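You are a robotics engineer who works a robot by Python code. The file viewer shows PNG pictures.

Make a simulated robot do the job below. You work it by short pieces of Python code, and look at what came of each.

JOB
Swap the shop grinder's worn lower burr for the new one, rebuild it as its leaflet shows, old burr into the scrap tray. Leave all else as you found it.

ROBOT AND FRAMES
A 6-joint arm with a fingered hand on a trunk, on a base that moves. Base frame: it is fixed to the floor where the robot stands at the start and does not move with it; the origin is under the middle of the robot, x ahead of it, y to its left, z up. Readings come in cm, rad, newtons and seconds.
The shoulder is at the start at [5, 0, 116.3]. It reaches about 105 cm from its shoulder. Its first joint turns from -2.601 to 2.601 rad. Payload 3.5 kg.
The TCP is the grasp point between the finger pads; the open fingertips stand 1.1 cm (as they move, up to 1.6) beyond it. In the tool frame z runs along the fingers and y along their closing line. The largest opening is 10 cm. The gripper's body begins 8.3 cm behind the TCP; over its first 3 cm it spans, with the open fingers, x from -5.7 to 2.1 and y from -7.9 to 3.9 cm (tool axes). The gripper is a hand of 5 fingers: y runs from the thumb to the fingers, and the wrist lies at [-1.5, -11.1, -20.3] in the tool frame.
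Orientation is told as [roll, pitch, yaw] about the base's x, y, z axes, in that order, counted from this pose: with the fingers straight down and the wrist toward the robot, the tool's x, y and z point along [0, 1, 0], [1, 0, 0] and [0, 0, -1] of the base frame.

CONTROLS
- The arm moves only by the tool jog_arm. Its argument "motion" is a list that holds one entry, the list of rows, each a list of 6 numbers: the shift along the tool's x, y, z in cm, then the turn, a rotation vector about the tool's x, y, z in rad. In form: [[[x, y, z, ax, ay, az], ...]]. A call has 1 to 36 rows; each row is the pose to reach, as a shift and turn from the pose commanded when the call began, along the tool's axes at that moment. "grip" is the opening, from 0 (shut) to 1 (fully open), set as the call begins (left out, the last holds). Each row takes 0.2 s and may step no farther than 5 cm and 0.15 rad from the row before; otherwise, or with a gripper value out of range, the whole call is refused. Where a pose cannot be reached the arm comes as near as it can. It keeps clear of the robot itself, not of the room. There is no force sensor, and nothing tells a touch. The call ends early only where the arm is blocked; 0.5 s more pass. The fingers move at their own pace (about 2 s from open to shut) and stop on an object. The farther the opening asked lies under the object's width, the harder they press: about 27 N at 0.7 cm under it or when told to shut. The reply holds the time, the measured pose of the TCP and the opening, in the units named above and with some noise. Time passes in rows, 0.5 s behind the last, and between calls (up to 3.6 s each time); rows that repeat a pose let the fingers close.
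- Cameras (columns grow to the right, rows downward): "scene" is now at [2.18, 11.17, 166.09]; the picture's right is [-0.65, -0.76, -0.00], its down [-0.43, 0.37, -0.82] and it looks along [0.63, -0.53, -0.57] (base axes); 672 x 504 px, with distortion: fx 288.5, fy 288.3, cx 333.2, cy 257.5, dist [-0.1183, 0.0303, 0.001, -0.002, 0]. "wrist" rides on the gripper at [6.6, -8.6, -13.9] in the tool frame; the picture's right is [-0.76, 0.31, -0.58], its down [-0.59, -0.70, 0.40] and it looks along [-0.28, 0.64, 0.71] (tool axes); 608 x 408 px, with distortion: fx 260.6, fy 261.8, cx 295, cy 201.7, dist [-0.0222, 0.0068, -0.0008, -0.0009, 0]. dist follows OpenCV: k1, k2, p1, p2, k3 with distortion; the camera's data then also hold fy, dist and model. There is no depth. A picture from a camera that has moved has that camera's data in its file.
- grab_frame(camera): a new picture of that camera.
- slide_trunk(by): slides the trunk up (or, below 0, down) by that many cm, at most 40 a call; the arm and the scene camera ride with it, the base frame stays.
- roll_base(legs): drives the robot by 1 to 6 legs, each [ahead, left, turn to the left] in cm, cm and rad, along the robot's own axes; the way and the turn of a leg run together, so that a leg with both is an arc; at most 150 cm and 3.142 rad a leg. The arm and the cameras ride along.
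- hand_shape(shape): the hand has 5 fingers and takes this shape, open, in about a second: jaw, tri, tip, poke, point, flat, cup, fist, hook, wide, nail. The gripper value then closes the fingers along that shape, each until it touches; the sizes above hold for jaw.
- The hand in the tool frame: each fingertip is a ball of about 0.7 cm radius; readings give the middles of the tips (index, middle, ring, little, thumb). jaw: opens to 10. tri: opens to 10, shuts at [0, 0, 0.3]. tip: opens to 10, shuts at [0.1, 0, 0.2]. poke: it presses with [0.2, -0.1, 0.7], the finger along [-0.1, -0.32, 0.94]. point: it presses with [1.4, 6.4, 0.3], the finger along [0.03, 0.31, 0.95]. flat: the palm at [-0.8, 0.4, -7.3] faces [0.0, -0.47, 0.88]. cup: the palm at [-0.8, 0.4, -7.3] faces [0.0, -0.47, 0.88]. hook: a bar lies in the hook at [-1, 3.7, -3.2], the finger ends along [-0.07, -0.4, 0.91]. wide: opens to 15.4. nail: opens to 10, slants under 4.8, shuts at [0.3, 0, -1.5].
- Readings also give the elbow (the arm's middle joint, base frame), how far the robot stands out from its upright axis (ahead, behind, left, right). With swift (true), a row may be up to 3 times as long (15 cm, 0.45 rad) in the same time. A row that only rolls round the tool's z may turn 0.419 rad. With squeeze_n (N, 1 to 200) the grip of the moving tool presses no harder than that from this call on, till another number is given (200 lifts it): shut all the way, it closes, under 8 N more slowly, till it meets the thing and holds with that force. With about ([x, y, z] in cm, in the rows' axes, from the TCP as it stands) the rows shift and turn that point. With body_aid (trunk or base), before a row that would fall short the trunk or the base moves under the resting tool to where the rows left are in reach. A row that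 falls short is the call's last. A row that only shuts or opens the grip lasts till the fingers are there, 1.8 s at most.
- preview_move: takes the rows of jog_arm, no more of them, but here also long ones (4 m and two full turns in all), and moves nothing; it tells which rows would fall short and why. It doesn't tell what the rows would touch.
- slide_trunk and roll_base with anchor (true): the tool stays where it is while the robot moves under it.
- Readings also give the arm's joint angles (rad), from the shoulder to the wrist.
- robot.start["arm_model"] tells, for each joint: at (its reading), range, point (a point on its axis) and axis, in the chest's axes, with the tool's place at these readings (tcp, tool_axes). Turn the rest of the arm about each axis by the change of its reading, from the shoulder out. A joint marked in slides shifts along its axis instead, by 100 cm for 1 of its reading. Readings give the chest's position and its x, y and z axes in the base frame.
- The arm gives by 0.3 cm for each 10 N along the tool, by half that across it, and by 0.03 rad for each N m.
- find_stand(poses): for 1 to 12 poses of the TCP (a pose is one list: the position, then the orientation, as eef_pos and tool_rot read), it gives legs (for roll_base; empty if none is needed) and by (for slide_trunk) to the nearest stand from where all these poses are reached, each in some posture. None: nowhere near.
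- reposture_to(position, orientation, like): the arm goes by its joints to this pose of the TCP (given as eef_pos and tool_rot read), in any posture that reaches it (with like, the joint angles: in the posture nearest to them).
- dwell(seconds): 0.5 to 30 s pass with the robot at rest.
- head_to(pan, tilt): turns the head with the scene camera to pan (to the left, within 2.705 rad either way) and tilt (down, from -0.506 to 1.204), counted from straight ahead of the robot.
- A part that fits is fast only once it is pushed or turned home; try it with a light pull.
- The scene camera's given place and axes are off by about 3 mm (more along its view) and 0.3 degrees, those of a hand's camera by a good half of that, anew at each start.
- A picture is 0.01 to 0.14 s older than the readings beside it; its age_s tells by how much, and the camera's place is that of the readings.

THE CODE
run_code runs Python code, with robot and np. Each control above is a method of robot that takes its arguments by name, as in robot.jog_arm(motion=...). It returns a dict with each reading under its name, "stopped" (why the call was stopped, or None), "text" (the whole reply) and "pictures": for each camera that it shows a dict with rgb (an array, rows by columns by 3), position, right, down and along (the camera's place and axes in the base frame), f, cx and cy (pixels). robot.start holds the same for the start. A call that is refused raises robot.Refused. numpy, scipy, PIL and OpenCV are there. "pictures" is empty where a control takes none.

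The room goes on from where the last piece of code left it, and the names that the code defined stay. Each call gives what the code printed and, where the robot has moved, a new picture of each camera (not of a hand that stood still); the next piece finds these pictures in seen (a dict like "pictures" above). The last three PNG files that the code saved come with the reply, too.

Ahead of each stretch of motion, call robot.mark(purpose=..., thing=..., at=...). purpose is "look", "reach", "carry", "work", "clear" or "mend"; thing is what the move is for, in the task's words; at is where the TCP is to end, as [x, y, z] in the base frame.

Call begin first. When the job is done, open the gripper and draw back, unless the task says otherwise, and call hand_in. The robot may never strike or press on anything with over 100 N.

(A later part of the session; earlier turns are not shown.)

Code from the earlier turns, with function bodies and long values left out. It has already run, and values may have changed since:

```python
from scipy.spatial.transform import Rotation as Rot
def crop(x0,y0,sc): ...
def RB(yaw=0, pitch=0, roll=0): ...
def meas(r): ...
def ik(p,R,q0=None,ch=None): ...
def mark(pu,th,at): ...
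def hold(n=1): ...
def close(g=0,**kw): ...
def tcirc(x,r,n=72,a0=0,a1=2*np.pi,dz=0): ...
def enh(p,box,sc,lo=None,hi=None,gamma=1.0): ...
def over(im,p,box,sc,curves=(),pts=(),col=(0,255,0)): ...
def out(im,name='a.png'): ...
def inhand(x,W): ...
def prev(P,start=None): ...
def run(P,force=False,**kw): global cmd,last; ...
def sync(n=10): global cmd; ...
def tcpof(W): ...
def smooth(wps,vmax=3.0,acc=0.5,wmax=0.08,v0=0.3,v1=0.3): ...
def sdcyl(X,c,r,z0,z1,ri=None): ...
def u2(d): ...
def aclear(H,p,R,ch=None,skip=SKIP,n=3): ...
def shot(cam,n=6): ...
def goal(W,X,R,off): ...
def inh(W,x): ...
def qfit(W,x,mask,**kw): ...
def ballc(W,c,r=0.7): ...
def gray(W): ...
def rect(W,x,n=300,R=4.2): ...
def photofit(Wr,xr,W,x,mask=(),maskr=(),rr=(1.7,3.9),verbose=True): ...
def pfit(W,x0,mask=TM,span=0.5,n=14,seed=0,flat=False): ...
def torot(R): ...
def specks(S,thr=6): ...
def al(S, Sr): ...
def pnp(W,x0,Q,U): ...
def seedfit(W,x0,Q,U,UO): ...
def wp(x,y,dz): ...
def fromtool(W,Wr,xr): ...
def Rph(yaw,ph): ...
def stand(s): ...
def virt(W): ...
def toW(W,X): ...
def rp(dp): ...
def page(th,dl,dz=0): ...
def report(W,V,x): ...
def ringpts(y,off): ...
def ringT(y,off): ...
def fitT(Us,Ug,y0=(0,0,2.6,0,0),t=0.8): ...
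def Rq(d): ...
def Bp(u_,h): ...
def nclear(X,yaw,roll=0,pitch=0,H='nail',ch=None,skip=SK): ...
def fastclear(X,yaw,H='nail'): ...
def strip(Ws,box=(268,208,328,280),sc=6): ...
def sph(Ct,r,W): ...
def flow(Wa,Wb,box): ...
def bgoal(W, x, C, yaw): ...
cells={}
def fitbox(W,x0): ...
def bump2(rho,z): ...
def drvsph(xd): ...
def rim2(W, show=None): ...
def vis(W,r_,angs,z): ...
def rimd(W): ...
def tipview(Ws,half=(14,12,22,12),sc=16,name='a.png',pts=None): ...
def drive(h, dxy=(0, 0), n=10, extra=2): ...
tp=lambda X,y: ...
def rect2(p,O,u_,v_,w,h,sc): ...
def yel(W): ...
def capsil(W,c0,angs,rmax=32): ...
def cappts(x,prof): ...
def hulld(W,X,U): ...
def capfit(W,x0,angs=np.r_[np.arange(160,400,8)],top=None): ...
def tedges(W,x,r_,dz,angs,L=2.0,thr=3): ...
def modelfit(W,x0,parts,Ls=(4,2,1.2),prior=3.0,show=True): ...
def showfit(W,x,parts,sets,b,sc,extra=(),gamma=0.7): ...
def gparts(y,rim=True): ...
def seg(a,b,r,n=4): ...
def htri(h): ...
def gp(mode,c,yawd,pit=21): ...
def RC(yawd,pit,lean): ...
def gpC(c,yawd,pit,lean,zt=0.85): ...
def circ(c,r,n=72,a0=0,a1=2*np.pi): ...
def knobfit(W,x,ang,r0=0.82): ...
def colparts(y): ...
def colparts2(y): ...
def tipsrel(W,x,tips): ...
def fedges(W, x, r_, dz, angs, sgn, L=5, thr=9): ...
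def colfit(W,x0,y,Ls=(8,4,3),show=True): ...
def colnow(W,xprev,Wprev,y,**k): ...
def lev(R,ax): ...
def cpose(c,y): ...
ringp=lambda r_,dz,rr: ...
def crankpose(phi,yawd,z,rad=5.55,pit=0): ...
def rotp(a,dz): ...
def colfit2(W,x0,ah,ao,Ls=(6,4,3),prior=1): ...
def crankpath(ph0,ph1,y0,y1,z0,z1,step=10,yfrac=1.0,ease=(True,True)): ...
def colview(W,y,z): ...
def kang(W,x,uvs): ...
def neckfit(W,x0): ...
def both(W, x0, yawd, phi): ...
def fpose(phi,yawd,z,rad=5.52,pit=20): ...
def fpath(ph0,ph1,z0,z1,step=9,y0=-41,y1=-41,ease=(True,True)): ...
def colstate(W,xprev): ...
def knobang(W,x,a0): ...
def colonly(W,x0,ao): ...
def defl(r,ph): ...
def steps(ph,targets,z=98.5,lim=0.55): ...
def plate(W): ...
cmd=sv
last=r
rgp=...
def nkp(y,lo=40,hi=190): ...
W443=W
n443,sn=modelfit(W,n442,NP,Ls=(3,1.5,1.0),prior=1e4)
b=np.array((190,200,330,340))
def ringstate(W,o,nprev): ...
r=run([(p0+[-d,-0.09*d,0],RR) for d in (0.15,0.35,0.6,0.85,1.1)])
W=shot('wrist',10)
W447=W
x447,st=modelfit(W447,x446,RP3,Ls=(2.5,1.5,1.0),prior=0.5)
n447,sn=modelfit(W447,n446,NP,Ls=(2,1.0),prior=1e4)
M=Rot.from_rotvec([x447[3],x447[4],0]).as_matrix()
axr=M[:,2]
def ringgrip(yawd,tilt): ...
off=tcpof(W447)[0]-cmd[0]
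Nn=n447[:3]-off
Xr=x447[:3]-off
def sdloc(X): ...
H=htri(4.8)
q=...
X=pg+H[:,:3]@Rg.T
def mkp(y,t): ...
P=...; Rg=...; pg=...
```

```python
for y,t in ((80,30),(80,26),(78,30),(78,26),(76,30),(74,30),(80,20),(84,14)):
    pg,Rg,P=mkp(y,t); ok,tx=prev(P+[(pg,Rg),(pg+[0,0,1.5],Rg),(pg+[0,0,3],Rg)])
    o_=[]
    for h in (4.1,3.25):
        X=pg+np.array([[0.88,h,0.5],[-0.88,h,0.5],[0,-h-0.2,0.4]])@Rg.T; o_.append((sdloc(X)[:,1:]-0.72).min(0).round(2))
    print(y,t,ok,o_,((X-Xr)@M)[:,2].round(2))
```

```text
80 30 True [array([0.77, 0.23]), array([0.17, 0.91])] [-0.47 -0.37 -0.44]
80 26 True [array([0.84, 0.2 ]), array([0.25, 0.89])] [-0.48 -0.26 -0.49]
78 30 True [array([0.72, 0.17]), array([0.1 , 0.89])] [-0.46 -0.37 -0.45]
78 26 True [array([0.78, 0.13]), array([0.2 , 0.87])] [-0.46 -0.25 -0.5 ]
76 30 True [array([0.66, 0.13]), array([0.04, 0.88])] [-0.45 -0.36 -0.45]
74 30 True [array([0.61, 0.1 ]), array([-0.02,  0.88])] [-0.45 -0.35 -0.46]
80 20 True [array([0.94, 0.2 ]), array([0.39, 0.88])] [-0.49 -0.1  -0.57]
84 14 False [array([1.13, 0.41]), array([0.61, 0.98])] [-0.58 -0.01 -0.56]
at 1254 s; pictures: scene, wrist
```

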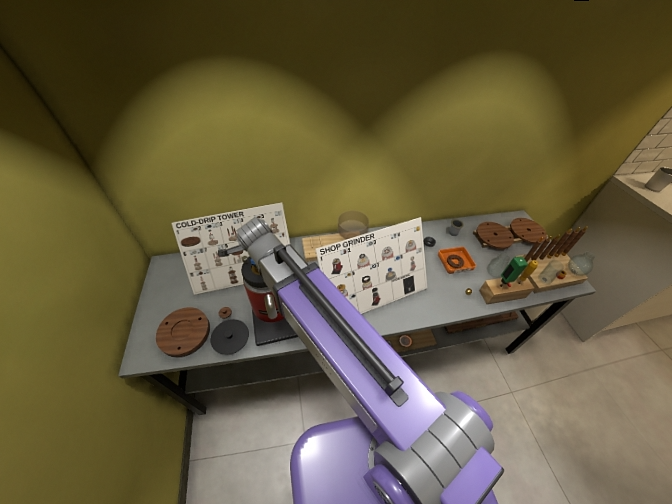

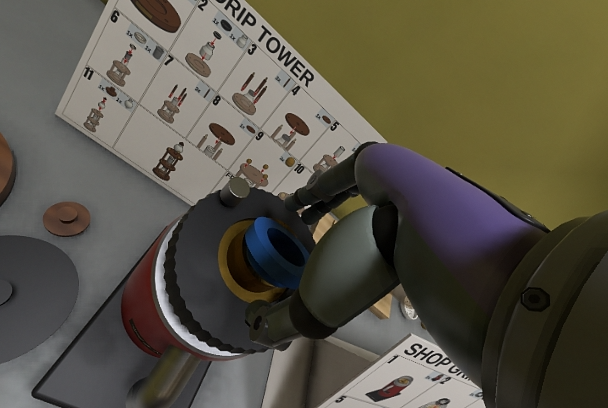

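```python
pg,Rg=ringgrip(80,30)
P=smooth([(cmd[0]+[0.1,0,1.5],Rph(16,0)),(pg+axr*3.0,ringgrip(55,16)[1]),(pg+axr*1.2,Rg)],vmax=1.2,acc=0.3,wmax=0.12,v0=0.4,v1=0.3)
H=htri(4.15); cl=np.array([(sdloc(p+H[:,:3]@R.T)-H[:,3:]).min(0) for p,R in P]); print(cl.min(0),cl[:,0].round(1))
if cl.min()>0.3:
    mark('mend','blue ring',pg)
    r=run(P); print(r['fingertips'])
    W=shot('wrist',10); W448=W
    x448,st=modelfit(W,x447,rgp(80),Ls=(5,2,1.0),prior=0.5)
    b=np.array((200,190,350,340))
    out(showfit(W,x448,rgp(80),st,b,6),'a.png')
```

```text
[0.499 1.558 0.435] [0.9 1.3 1.4 1.2 0.9 0.7 0.8 1.  1.3 1.3 1.1 0.8 0.6 0.5]
t 1257.5 pos [ 78.883 -10.612 101.6  ] err [ 0.021  0.038 -0.131] rerr [ 5. -2. -0.] gap 6.97 q [-0.209, 1.562, 0.0, 0.237, 0.7, -1.731, -0.937]
[[0.93, 4.11, 0.4], [-0.93, 4.14, 0.42], [-2.4, -1.7, -4.09], [-3.32, -1.67, -4.84], [-0.06, -4.18, 0.27]]
fit [ 78.217 -10.824 100.764] [-1.4 33.9] rms 0.2 [22, 27] in hand [ 0.22 -0.2   1.08] [-0.066  0.02  -0.998]
at 1257 s; pictures: scene, wrist, a.png
```

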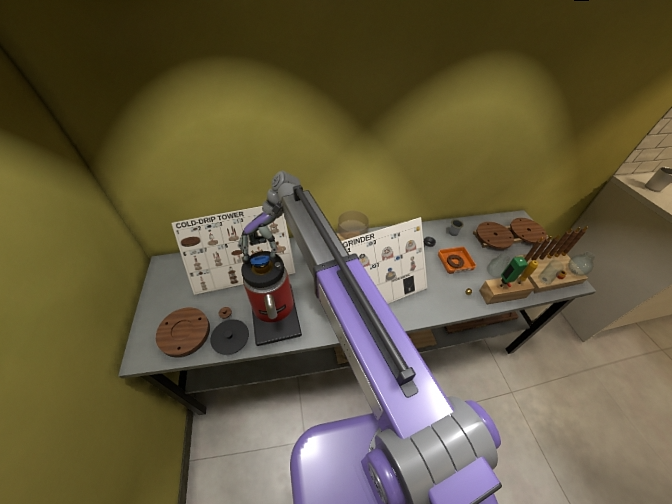

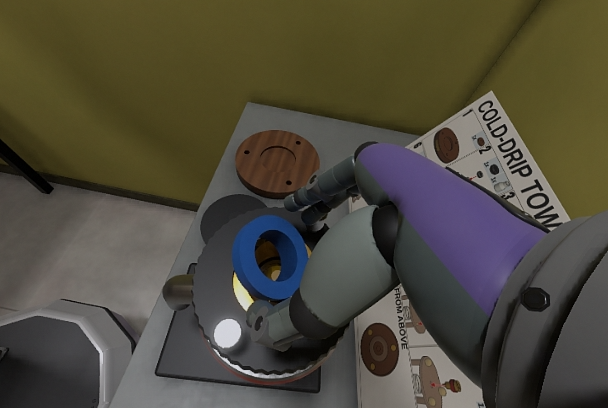

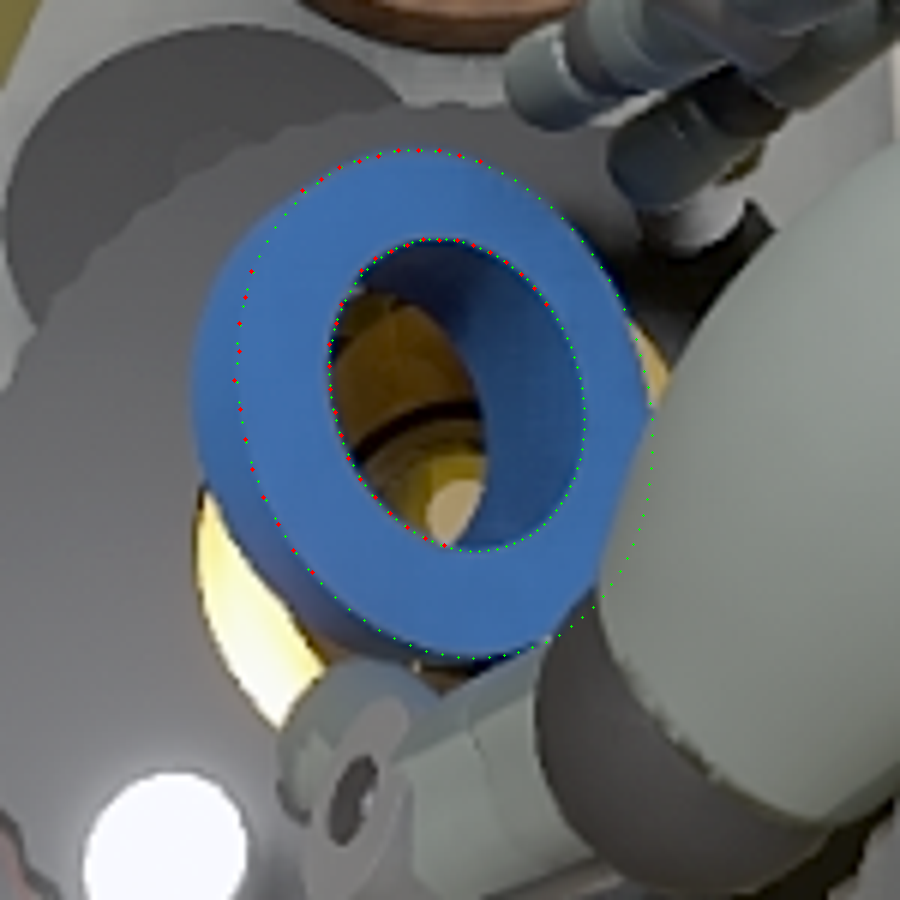

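```python
RR=cmd[1].copy(); p0=cmd[0].copy(); d=RR@np.array([0.25,-0.09,1.06])
r=run([(p0+d*t,RR) for t in (0.25,0.55,0.85,1.0)])
r=close(0,squeeze_n=8)
p1=cmd[0].copy()
r=run([(p1+[0.05*z,0,z],RR) for z in (0.25,0.6,1.1,1.6)]); print(r['fingertips'])
W=shot('wrist',10); W449=W; pt,Rt=tcpof(W); a=Rt@np.array([-0.066,0.02,-0.998])
x0=np.r_[pt+Rt@[0,-0.12,0.02],x448[3:]]
x449,st=modelfit(W,x0,rgp(80),Ls=(5,2,1.0),prior=0.5)
out(showfit(W,x449,rgp(80),st,b,6),'a.png')
```

```text
t 1258.5 pos [ 78.208 -10.832 100.75 ] err [ 0.102 -0.124 -0.194] rerr [ 0. -4. -3.] gap 6.97 q [-0.209, 1.552, 0.0, 0.23, 0.698, -1.723, -0.942]
t 1259.9 pos [ 78.211 -10.842 100.76 ] err [ 0.105 -0.133 -0.184] rerr [ 0. -4. -3.] gap 4.96 q [-0.209, 1.552, 0.0, 0.23, 0.698, -1.723, -0.942]
tips [[0.8, 3.06, 0.37], [-0.86, 2.89, 0.27], [-2.39, -1.75, -4.41], [-3.32, -1.6, -5.14], [0.01, -3.32, 0.3]]
t 1261.1 pos [ 78.226 -10.754 102.41 ] err [ 0.041 -0.045 -0.134] rerr [ 0. -4. -3.] gap 4.49 q [-0.211, 1.574, 0.0, 0.229, 0.702, -1.738, -0.927]
[[0.9, 2.93, 0.4], [-0.83, 2.76, 0.41], [-2.3, -2.01, -5.33], [-3.1, -1.7, -6.08], [0.05, -3.23, 0.28]]
fit [ 77.737 -10.82  102.646] [-2.2 24.3] rms 0.19 [10, 23] in hand [ 0.37 -0.14  0.27] [ 0.101  0.004 -0.995]
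at 1261 s; pictures: scene, wrist, a.png
```

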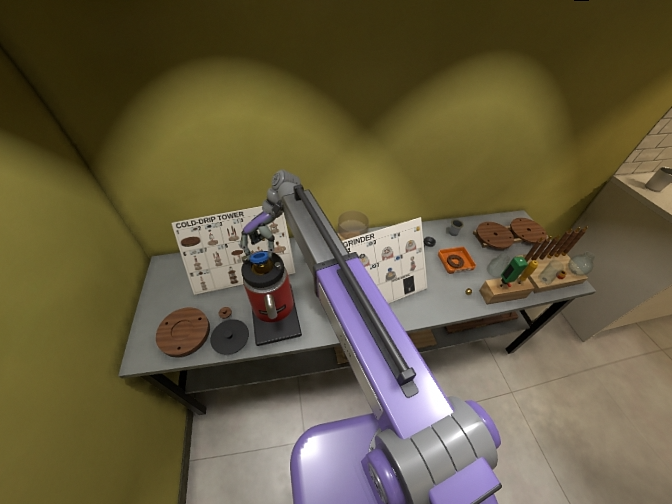

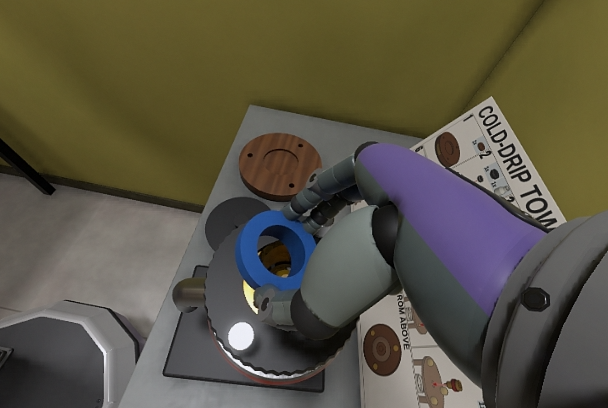

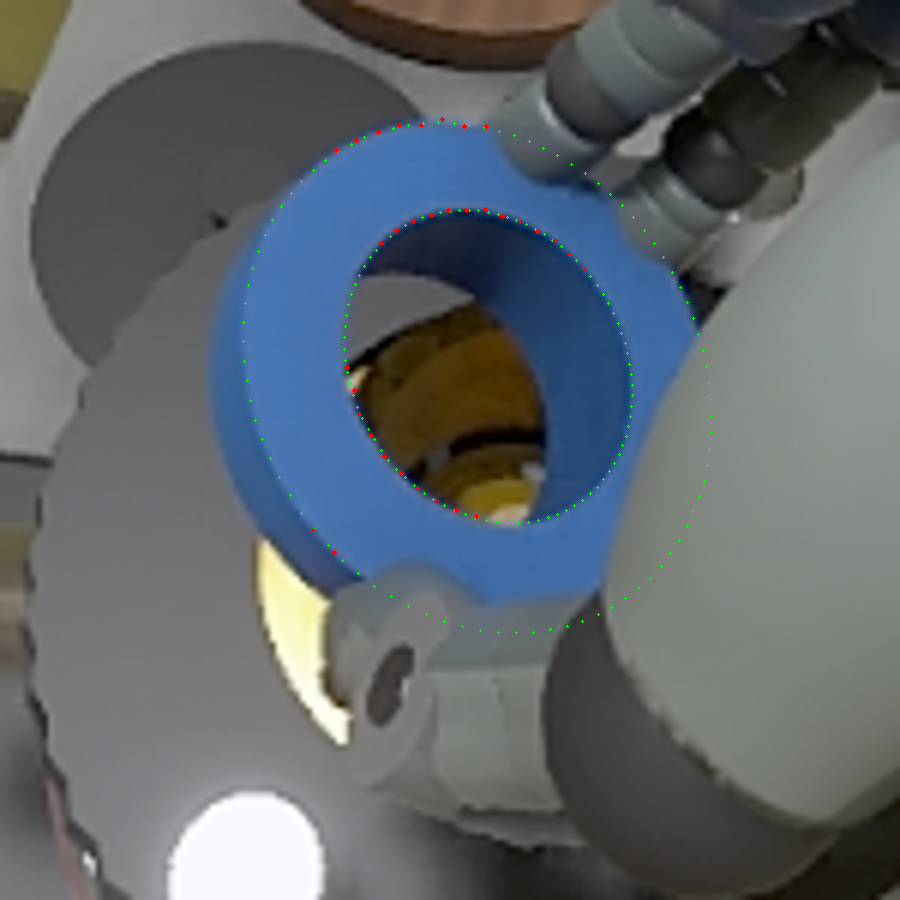

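```python
import inspect
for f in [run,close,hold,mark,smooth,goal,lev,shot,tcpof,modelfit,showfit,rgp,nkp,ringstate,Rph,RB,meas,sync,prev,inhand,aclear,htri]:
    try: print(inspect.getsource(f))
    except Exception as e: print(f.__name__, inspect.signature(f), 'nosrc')
print(cmd, last.keys())
print(len(cells) if 'cells' in globals() else None)
```

```text
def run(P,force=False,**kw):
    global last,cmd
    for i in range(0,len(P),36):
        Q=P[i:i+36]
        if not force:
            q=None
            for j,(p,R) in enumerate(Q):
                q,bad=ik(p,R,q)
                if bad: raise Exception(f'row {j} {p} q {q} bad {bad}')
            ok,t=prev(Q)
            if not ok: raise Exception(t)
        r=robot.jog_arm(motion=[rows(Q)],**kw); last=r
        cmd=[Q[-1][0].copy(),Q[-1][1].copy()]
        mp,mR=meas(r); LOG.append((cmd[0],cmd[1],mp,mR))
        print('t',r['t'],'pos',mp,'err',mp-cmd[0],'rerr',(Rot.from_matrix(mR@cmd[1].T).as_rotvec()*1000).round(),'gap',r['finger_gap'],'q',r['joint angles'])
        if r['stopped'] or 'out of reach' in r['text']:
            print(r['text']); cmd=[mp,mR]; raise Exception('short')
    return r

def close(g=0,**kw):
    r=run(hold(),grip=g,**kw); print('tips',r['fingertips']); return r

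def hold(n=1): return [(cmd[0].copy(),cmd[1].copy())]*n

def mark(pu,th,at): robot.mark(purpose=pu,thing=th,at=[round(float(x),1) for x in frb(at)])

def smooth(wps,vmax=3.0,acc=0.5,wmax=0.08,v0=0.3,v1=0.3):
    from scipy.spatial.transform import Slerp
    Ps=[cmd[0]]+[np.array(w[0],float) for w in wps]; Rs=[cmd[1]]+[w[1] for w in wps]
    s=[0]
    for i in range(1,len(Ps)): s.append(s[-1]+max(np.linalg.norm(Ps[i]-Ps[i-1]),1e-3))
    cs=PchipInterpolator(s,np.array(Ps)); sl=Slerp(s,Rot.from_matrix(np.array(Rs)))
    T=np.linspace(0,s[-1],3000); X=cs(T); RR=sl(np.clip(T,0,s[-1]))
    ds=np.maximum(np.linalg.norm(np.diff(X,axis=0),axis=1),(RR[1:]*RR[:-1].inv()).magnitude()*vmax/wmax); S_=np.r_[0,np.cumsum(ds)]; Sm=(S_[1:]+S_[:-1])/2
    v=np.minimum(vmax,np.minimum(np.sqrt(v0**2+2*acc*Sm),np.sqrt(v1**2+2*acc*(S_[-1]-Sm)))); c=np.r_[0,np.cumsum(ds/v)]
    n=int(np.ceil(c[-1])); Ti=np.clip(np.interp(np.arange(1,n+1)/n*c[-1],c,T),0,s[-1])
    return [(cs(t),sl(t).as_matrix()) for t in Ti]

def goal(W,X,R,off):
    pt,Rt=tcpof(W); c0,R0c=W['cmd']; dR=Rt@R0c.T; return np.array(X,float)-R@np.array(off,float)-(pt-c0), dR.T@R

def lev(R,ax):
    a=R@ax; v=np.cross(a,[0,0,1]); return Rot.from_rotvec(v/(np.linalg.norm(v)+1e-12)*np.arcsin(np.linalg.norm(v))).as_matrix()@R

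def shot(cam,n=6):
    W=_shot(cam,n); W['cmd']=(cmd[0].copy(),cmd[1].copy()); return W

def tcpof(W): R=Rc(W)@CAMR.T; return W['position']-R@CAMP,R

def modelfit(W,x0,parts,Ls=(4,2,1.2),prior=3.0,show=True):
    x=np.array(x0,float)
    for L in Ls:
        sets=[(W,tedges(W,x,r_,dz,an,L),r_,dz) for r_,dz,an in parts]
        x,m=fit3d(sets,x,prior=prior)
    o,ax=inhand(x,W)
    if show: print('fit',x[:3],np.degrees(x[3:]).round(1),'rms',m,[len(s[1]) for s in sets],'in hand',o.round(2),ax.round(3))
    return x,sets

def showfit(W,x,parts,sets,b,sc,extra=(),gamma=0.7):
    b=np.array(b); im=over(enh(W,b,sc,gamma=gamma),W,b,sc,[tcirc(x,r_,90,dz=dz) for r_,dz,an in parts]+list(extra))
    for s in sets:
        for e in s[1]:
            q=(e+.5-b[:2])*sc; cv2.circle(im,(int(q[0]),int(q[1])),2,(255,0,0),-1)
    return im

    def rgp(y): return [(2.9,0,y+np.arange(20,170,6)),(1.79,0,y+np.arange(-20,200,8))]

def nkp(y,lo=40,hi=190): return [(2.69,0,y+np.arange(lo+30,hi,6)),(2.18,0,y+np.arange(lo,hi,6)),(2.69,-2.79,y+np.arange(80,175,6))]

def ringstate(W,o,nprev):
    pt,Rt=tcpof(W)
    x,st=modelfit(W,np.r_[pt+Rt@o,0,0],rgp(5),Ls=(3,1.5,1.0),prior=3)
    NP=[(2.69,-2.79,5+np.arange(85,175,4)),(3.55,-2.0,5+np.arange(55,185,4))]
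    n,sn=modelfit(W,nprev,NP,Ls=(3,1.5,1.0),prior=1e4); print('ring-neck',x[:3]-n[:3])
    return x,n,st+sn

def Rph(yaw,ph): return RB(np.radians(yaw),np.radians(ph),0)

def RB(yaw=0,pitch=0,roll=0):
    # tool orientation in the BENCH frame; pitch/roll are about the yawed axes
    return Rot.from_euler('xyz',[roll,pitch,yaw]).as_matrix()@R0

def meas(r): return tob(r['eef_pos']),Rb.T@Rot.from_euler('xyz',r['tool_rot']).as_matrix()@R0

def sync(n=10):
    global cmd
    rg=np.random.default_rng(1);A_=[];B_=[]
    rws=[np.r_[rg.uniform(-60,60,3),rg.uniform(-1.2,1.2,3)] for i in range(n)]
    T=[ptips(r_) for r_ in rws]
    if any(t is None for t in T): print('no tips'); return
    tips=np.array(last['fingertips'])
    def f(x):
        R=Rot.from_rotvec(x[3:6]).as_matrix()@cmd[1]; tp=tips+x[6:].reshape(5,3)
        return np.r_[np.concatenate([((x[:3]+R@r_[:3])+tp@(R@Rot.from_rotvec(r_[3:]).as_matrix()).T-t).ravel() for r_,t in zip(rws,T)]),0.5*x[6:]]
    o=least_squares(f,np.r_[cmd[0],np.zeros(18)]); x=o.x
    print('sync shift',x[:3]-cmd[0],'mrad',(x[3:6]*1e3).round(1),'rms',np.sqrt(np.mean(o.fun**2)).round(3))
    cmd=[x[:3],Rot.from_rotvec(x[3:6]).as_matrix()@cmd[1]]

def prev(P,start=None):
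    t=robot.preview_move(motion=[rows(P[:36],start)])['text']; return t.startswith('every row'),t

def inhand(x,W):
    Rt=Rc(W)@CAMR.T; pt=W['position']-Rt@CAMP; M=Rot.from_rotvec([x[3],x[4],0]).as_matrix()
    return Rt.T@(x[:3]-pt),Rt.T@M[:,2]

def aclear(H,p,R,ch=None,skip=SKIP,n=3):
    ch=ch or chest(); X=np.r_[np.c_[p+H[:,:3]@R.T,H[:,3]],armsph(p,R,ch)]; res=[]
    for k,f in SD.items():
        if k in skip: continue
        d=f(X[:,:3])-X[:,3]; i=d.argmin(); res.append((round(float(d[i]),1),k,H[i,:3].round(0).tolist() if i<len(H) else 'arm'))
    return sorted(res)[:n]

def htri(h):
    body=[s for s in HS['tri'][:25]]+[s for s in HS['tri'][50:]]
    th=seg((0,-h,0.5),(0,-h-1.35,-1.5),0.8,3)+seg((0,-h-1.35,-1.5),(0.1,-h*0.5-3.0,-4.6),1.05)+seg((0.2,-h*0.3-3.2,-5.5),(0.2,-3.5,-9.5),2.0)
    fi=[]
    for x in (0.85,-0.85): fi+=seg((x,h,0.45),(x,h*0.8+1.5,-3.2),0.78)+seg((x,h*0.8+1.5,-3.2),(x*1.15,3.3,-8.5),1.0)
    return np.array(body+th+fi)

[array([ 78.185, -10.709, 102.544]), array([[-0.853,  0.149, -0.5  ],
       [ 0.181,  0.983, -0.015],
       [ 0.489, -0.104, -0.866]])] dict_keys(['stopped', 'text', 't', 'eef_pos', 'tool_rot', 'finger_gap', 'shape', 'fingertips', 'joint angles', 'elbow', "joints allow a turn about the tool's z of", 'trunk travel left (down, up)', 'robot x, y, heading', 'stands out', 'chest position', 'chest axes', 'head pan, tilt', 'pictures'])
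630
at 1261 s; pictures: none, as the robot has not moved
```

```python
for c in cells[-8:]:
    print('-----'); print(c if isinstance(c,str) else c)
W450=shot('wrist'); S223=shot('scene')
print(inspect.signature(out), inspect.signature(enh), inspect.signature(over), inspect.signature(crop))
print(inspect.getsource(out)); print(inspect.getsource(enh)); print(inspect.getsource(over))
```

```text
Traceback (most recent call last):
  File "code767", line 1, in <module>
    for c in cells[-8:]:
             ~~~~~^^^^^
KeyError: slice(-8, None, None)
at 1261 s; pictures: none, as the robot has not moved
```

```python
ks=sorted(cells.keys()); print(ks[-12:])
for k in ks[-6:]:
    print('-----',k); print(cells[k])
W450=shot('wrist'); S223=shot('scene')
```

```text
[618, 619, 620, 621, 622, 623, 624, 625, 626, 627, 628, 629]
----- 624
pg,Rg=bgoal(W364,x364,(xr[0]-0.04,xr[1]+0.01,xr[2]-1.22),0.9); print(pg-cmd[0])
r=run([(pg+[0,0,z],Rg) for z in (0.75,0.62,0.47,0.32,0.17,0.05,0.0)]); print(r['finger_gap'],r['fingertips'])
W365=shot('wrist',8)
pt,Rt=tcpof(W365); xg=np.r_[pt+Rt@o,0,0,np.radians(0.8)]
x365=pfit(W365,xg,mask=MK,span=0.15)
xr=rimfit(W365,GC,np.r_[np.arange(20,170,12),-35,-55],np.arange(35,170,15))
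print(x365[:3]-xr[:3])
out(enh(W365,(200,160,350,350),6,gamma=0.6),'a.png')
----- 625
pn=cmd[0]+[0.02,0.02,0.1]; RR=cmd[1].copy()
mark('clear','new burr',pn+[0,0,4])
r=run([(pn,RR)]*4,grip=0.79); print(r['finger_gap'],r['fingertips'])
W366=shot('wrist',8)
xg=x365.copy(); xg[2]-=0.2
x366=pfit(W366,xg,mask=MK,span=0.15)
xr=rimfit(W366,GC,np.r_[np.arange(20,170,12),-35,-55],np.arange(35,170,15))
print(x366[:3]-xr[:3])
out(enh(W366,(200,160,350,350),6,gamma=0.6),'a.png')
----- 626
for dy in (-4,-8,-12):
    xg=x366.copy(); xg[5]=np.radians(dy); xx=pfit(W366,xg,mask=MK,span=0.1,n=5); print(xx[:3]-xr[:3])
c=crop(200,160,6)
for W,x,uvs in ((W365,x365,[(547,316),(317,642)]),(W366,x366,[(558,347),(280,617)])):
    for uv in uvs:
        d=onz(W,c(*uv),x[2])-x[:3]; print(np.linalg.norm(d[:2]).round(2),np.degrees(np.arctan2(d[1],d[0])).round(1))
----- 627
pp=cmd[0].copy(); RR=cmd[1].copy(); s=RR@np.array([0,-0.05,0])
r=run([(pp+s+[0,0,z],RR) for z in (0.3,0.7,1.2,1.8,2.5,3.2)]+smooth([(pp+[0,0,3.2],RR),(pp+[-1.5,-2,4.6],RR),((75.0,-15.0,99.3),Rph(-15,3))],vmax=1.5,v0=1.0)[-6:])
W367=shot('wrist',12)
xr=rimfit(W367,GC,np.arange(-40,240,20),np.arange(-20,100,20))
x367=pfit(W367,np.r_[xr[:3]-[0,0,1.25],0,0,0],mask=TM,span=0.1); print(x367[:3]-xr[:3])
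u=proj(W367,x367[:3]).astype(int)
out(enh(W367,(u[0]-60,u[1]-58,u[0]+60,u[1]+62),9,gamma=0.7),'a.png'); print(u)
----- 628
c=crop(u[0]-60,u[1]-58,9)
for a,uv in ((0,(643,262)),(120,(210,550)),(240,(773,752))):
    Hh=bpts(x367,np.array([pol(2.81,a)]))[0]
    hs=np.arange(-0.2,0.8,0.02); e=[np.linalg.norm(onz(W367,c(*uv),Hh[2]+h)[:2]-Hh[:2]) for h in hs]
    print(a,Hh.round(2),'head top',hs[np.argmin(e)].round(2),min(e).round(2))
for f in [drvax,drvM,track2,settip,drv_goal,drv_pose,chk,screws,regview,bump,sync,chest,mkch,ik]:
    try: print(inspect.getsource(f))
    except Exception as e: print(f,e)
----- 629
import linecache,re
cells={}
for k,v in linecache.cache.items():
    m=re.fullmatch(r'code(\d+)',k)
    if m and len(v)>2: cells[int(m.group(1))]=''.join(v[2])
print(len(cells),min(cells),max(cells))
for k in sorted(cells):
    s=cells[k]
    if ('run(' in s or 'go(' in s or 'roll_base' in s or 'close(' in s) :
        ms=re.findall(r"mark\('(\w+)','([^']+)'",s)
        if ms or 'roll_base' in s: print(k,ms,'ROLL' if 'roll_base' in s else '')
at 1261 s; pictures: none, as the robot has not moved
```

```python
import linecache,re
for k,v in linecache.cache.items():
    m=re.fullmatch(r'code(\d+)',k)
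    if m and len(v)>2: cells[int(m.group(1))]=''.join(v[2])
ks=sorted(cells.keys())
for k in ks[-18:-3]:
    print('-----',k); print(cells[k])
out(enh(W450,(0,0,608,408),2,gamma=0.8),'a.png')
out(enh(S223,(0,0,672,504),2,gamma=0.8),'b.png')
```

```text
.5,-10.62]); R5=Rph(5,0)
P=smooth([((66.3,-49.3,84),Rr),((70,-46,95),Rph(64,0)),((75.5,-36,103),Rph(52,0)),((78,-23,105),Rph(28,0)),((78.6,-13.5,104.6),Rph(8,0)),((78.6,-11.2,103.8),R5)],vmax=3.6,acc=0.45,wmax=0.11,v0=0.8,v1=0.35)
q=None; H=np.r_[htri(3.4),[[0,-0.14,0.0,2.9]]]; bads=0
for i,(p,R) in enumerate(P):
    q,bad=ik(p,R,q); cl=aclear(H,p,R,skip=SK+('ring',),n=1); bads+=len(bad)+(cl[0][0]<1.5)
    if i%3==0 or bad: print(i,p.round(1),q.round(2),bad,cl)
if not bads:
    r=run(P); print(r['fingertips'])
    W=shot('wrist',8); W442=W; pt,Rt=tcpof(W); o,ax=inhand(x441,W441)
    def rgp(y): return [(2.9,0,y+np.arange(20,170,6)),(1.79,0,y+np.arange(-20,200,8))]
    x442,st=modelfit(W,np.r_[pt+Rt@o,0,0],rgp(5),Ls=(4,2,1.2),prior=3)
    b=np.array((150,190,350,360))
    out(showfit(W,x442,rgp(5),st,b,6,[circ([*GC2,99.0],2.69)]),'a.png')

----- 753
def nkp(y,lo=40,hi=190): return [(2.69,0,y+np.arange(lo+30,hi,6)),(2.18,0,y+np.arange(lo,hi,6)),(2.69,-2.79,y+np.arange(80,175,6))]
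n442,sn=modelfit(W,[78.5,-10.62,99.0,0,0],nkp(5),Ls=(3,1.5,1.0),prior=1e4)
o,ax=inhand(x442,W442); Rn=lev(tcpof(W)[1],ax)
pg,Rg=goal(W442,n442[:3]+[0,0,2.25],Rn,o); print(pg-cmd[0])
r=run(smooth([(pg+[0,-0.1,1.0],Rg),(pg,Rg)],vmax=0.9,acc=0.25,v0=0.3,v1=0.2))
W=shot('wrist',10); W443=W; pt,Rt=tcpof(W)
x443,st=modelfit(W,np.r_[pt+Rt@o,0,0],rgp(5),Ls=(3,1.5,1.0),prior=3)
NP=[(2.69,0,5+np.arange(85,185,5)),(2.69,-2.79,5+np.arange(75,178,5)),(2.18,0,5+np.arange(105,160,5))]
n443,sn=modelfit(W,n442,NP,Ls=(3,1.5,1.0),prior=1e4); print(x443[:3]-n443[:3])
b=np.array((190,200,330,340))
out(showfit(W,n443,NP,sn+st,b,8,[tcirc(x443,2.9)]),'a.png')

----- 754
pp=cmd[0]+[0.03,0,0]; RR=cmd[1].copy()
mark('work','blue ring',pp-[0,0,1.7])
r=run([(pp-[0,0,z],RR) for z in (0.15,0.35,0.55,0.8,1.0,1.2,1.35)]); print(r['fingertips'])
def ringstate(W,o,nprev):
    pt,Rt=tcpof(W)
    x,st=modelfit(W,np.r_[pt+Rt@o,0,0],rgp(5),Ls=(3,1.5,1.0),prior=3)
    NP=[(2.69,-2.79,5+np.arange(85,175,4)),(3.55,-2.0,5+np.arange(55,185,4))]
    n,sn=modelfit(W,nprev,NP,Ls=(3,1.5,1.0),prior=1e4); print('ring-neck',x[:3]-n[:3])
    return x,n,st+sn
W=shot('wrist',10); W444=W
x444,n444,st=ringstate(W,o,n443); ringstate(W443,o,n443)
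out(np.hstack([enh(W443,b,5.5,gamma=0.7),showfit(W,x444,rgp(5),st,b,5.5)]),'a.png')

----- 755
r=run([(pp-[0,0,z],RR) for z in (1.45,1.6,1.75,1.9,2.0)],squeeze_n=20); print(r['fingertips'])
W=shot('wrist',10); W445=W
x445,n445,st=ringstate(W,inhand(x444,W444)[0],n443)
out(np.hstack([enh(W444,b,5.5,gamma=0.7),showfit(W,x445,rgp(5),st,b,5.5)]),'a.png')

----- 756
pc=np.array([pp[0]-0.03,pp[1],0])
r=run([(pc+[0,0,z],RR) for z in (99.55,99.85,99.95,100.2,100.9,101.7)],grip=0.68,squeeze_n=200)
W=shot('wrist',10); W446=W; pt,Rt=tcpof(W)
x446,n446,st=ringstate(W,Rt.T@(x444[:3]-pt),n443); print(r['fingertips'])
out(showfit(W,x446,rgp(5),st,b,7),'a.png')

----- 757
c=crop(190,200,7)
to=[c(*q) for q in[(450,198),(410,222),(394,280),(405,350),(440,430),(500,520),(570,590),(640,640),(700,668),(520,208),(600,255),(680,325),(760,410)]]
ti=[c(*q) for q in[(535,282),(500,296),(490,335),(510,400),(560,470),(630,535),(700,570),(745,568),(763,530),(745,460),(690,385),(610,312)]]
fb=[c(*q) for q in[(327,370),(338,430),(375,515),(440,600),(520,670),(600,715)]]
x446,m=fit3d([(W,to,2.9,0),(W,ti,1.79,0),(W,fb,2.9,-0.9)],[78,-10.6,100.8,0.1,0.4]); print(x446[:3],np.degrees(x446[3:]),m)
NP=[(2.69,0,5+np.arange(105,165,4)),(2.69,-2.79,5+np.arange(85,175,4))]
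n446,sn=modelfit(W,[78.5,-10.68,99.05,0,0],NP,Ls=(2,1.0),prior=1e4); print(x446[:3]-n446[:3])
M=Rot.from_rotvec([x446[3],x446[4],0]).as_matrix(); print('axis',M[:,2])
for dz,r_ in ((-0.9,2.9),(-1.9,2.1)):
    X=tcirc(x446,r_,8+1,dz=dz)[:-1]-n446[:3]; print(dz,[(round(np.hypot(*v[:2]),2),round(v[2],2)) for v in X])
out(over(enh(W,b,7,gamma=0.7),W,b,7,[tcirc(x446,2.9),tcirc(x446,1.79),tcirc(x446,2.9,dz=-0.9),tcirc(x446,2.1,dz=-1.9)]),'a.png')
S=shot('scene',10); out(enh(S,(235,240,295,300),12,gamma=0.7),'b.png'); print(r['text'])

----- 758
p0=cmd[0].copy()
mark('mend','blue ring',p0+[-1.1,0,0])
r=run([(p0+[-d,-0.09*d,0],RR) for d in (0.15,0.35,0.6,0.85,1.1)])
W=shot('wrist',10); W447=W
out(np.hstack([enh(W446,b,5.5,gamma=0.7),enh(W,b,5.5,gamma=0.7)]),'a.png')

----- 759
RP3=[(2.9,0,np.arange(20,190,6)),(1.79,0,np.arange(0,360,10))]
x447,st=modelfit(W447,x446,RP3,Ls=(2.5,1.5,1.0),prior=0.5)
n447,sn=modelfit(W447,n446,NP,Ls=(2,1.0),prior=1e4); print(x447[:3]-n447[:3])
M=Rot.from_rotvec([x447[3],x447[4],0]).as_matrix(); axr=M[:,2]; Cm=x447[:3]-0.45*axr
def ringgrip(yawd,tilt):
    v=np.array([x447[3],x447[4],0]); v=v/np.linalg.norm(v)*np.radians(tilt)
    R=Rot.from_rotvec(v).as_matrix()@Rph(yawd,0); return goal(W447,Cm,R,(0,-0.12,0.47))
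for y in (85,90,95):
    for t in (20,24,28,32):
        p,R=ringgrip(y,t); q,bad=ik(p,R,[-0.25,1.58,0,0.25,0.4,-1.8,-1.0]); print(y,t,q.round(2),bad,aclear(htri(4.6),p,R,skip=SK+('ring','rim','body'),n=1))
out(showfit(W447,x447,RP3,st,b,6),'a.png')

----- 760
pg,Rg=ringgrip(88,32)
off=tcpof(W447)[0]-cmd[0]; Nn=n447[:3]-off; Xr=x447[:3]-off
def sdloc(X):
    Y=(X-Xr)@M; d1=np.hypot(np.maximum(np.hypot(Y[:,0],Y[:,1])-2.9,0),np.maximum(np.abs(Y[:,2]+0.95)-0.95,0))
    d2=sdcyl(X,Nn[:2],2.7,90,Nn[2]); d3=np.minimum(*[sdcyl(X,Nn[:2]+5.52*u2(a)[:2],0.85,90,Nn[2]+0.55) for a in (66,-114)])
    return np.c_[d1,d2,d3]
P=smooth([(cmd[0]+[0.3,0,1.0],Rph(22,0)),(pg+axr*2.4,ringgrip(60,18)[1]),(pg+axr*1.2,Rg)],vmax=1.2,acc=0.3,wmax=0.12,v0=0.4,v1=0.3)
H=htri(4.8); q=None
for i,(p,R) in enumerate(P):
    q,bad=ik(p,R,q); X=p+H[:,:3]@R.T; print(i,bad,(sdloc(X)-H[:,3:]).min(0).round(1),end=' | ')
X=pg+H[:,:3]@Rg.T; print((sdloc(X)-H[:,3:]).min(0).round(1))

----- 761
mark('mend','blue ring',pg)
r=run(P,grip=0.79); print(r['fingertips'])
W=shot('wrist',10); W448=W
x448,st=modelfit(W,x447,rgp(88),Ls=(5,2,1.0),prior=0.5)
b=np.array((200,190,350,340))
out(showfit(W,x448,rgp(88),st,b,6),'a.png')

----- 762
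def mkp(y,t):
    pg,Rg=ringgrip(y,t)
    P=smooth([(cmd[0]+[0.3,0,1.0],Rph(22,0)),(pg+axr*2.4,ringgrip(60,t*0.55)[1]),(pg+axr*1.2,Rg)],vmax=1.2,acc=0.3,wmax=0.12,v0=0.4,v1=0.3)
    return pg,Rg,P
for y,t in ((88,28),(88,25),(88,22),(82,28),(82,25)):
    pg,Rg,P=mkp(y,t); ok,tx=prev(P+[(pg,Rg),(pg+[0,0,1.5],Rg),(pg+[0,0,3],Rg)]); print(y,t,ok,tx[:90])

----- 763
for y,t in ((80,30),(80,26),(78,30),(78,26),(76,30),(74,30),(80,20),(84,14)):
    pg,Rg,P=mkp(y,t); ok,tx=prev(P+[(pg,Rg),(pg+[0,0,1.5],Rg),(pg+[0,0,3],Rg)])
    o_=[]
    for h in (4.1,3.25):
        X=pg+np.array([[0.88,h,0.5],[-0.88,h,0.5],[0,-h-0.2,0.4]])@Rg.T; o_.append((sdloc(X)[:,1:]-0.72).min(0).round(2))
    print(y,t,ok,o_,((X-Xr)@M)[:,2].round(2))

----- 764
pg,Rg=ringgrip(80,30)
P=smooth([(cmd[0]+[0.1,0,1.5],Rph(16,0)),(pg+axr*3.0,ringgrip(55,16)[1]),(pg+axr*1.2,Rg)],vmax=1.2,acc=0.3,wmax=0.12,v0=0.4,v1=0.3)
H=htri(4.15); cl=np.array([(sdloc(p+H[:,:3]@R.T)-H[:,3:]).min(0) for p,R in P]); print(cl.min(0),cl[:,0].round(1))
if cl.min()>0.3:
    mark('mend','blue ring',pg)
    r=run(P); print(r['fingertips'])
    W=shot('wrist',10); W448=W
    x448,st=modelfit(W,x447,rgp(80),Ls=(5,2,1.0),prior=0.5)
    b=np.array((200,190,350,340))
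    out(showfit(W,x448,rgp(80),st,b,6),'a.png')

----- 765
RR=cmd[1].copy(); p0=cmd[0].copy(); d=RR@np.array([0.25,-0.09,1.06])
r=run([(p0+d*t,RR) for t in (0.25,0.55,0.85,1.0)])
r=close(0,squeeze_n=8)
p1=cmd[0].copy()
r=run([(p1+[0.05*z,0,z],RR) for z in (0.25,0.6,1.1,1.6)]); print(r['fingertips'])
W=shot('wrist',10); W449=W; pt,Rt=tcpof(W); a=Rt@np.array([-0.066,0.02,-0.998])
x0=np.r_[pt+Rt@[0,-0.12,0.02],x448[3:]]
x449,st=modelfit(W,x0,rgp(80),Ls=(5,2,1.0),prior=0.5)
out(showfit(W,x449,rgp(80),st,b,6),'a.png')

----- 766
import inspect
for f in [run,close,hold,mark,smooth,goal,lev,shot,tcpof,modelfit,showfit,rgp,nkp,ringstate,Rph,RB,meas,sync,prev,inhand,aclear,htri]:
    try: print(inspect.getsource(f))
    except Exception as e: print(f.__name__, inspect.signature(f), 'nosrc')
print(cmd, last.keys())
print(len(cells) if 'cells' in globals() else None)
at 1261 s; pictures: a.png, b.png
```

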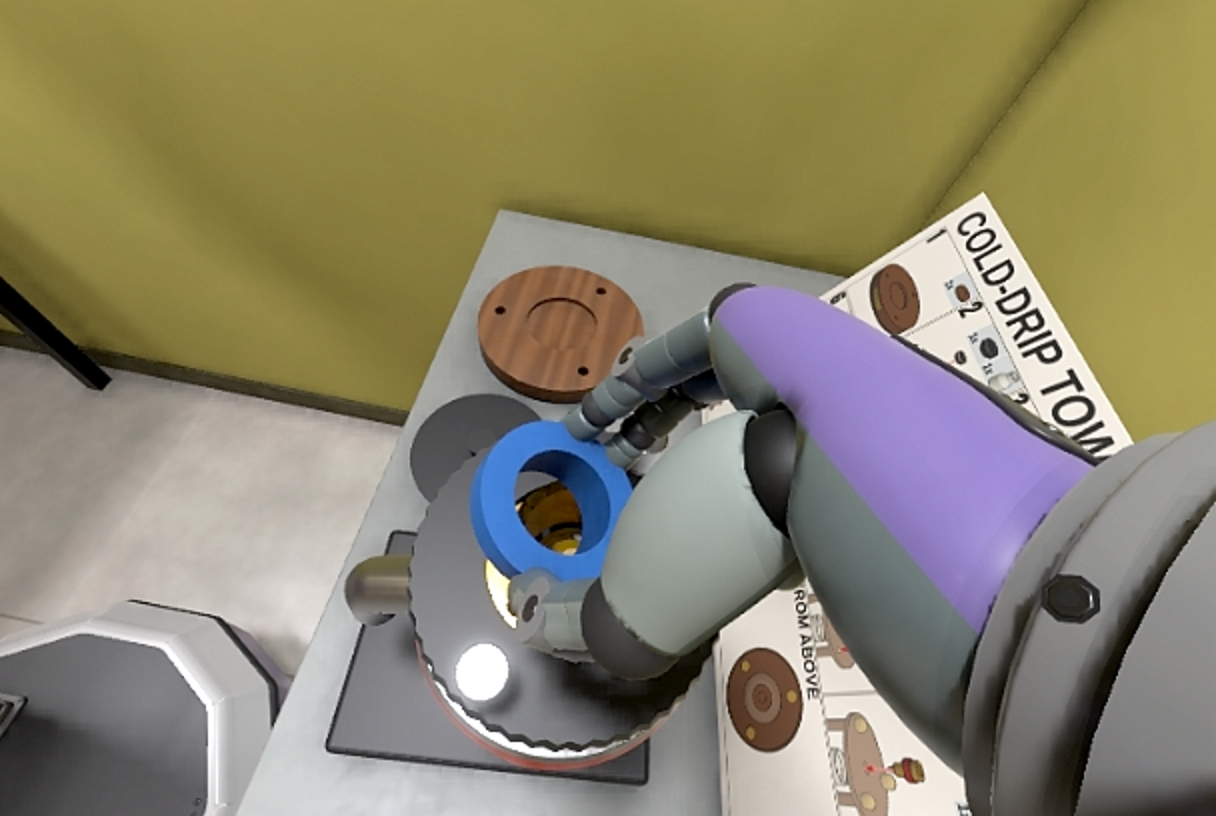

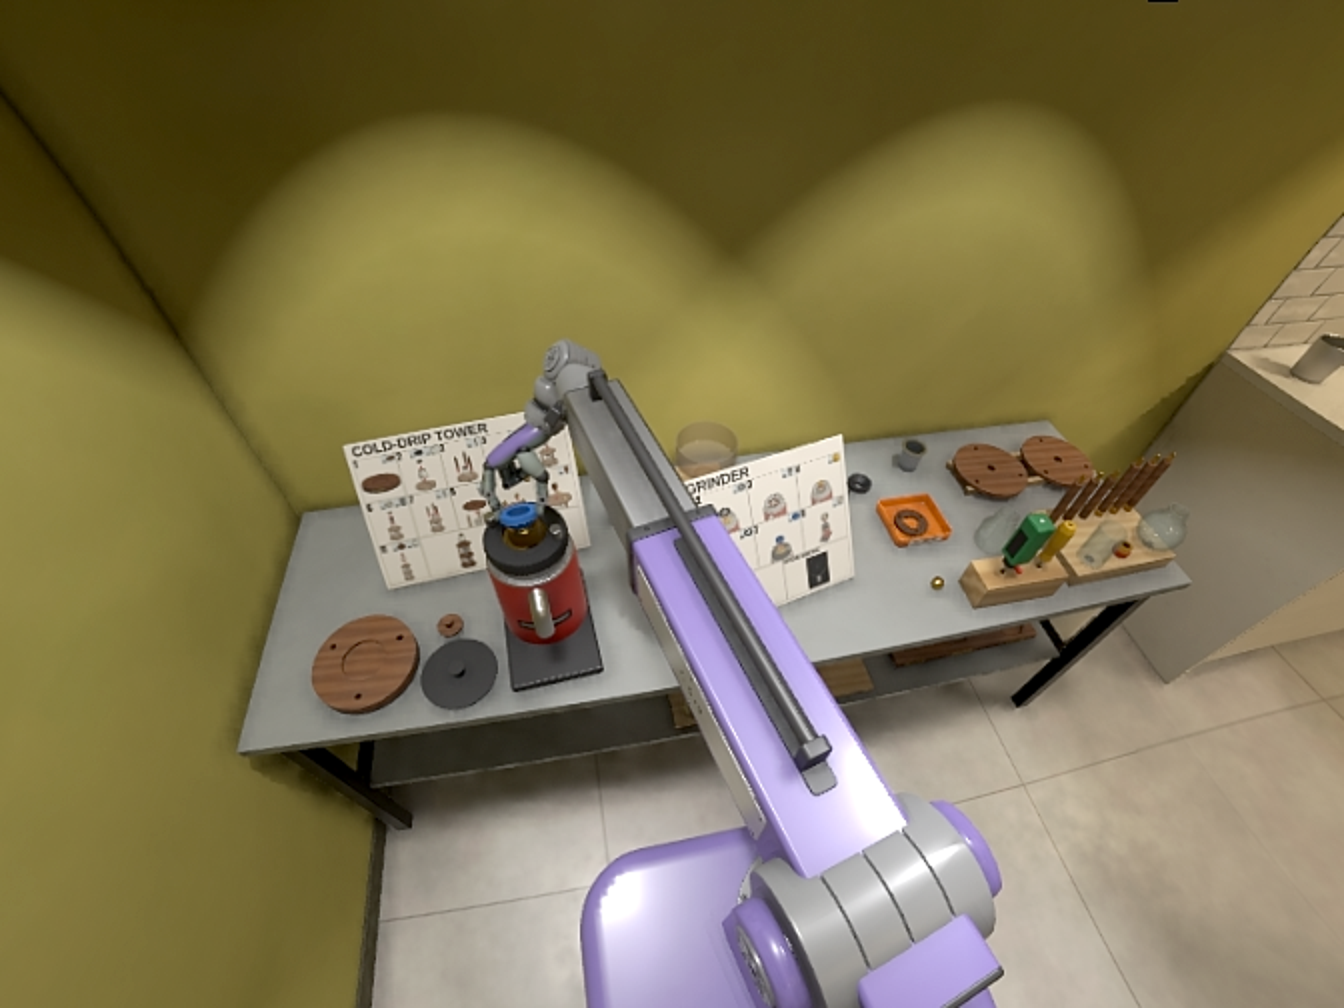

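```python
W=W450
x450,st=modelfit(W,x449,rgp(80),Ls=(3,1.5,1.0),prior=0.5)
b=np.array((200,190,350,340))
out(showfit(W,x450,rgp(80),st,b,7),'a.png')
print(last['fingertips'],last['finger_gap'])
o450,ax450=inhand(x450,W450)
for y in (5,15,25):
    Rn=lev(Rph(y,0),ax450); pg,Rg=goal(W450,[78.5,-10.66,99.0+2.4],Rn,o450)
    P=smooth([(pg+[-0.1,0,1.3],Rot.from_rotvec(0.5*Rot.from_matrix(Rg@cmd[1].T).as_rotvec()).as_matrix()@cmd[1]),(pg,Rg)],vmax=1.2,acc=0.3,wmax=0.11,v0=0.4,v1=0.3)
    print(y,pg,len(P),prev(P)[0])
print(n447,tcpof(W447)[0]-W447['cmd'][0],tcpof(W450)[0]-cmd[0], tcpof(W443)[0]-W443['cmd'][0],n443)
```

```text
fit [ 77.705 -10.763 102.536] [-1.8 23.9] rms 0.24 [23, 27] in hand [ 0.35 -0.08  0.38] [ 0.106 -0.004 -0.994]
[[0.9, 2.93, 0.4], [-0.83, 2.76, 0.41], [-2.3, -2.01, -5.33], [-3.1, -1.7, -6.08], [0.05, -3.23, 0.28]] 4.49
5 [ 78.593 -11.007 101.599] 15 True
15 [ 78.658 -10.981 101.599] 13 True
25 [ 78.717 -10.945 101.599] 12 True
[ 78.628 -10.662  98.918   0.     -0.   ] [0.113 0.121 0.117] [ 0.022 -0.035  0.14 ] [-0.008 -0.034  0.19 ] [ 78.459 -10.654  99.045   0.     -0.   ]
at 1261 s; pictures: scene, wrist, a.png
```

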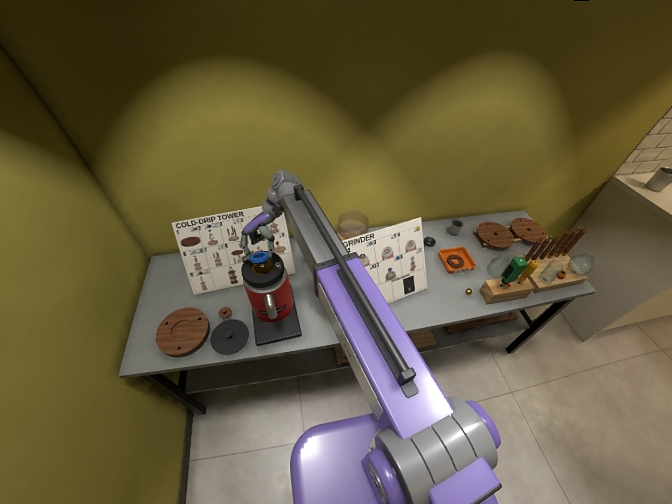

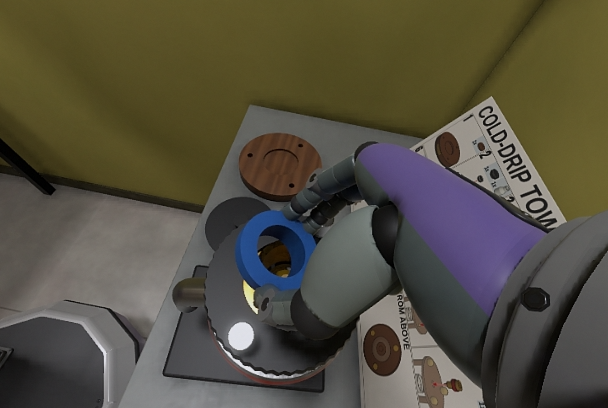

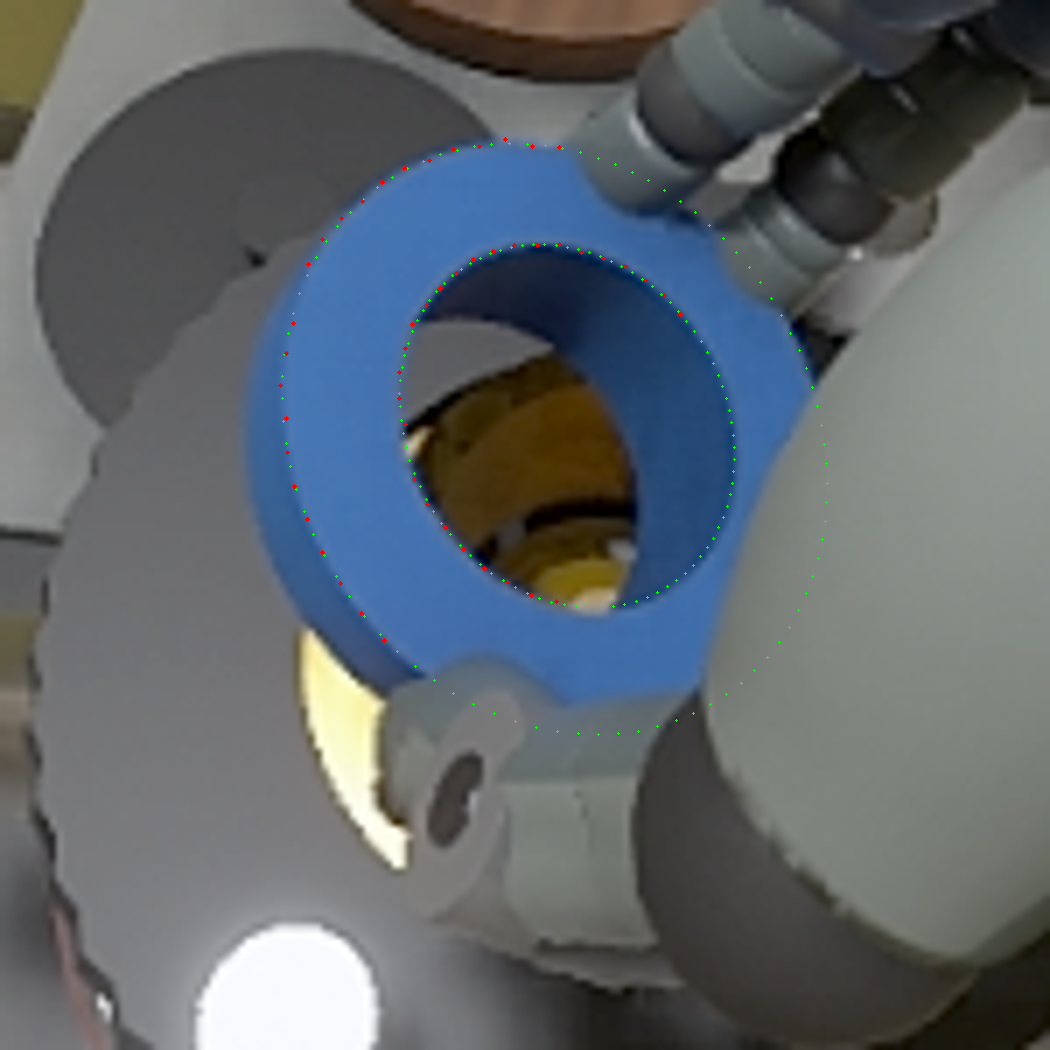

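```python
y=20
Rn=lev(Rph(y,0),ax450); pg,Rg=goal(W450,[78.5,-10.66,99.0+2.35],Rn,o450+[0,0,0.08])
P=smooth([(pg+[-0.15,0.1,1.0],Rot.from_rotvec(0.6*Rot.from_matrix(Rg@cmd[1].T).as_rotvec()).as_matrix()@cmd[1]),(pg,Rg)],vmax=1.2,acc=0.4,wmax=0.125,v0=0.5,v1=0.4)
mark('mend','blue ring',pg)
r=run(P,squeeze_n=5.5); print(r['fingertips'])
W=shot('wrist',6); W451=W; pt,Rt=tcpof(W)
x451,st=modelfit(W,np.r_[pt+Rt@(o450+[0,0,0.08]),0,0],rgp(y),Ls=(4,2,1.0),prior=1)
NP=[(2.69,0,y+np.arange(85,185,5)),(2.69,-2.79,y+np.arange(85,178,5)),(3.55,-2.0,y+np.arange(55,185,4))]
n451,sn=modelfit(W,[78.5,-10.66,99.0,0,0],NP,Ls=(3,1.5,1.0),prior=1e4); print(x451[:3]-n451[:3])
b=np.array((190,195,340,345))
out(showfit(W,n451,NP,sn+st,b,7,[tcirc(x451,2.9),tcirc(x451,1.79)]),'a.png')
```

```text
t 1263.7 pos [ 78.836 -10.98  101.59 ] err [ 0.144 -0.008 -0.039] rerr [-1.  0.  1.] gap 4.5 q [-0.349, 1.599, 0.0, 0.066, 0.098, -0.955, 0.019]
[[0.9, 2.93, 0.4], [-0.9, 2.73, 0.28], [-2.34, -1.99, -5.43], [-3.11, -1.67, -6.2], [0.05, -3.23, 0.28]]
fit [ 78.416 -10.568 101.556] [-1.6  0.1] rms 0.22 [24, 28] in hand [ 0.4  -0.19  0.27] [ 0.133  0.004 -0.991]
fit [ 78.11  -10.766  99.834] [-0.  0.] rms 0.52 [14, 11, 23] in hand [ 0.14 -0.53  1.98] [ 0.107 -0.007 -0.994]
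[0.306 0.198 1.722]
at 1264 s; pictures: scene, wrist, a.png
```

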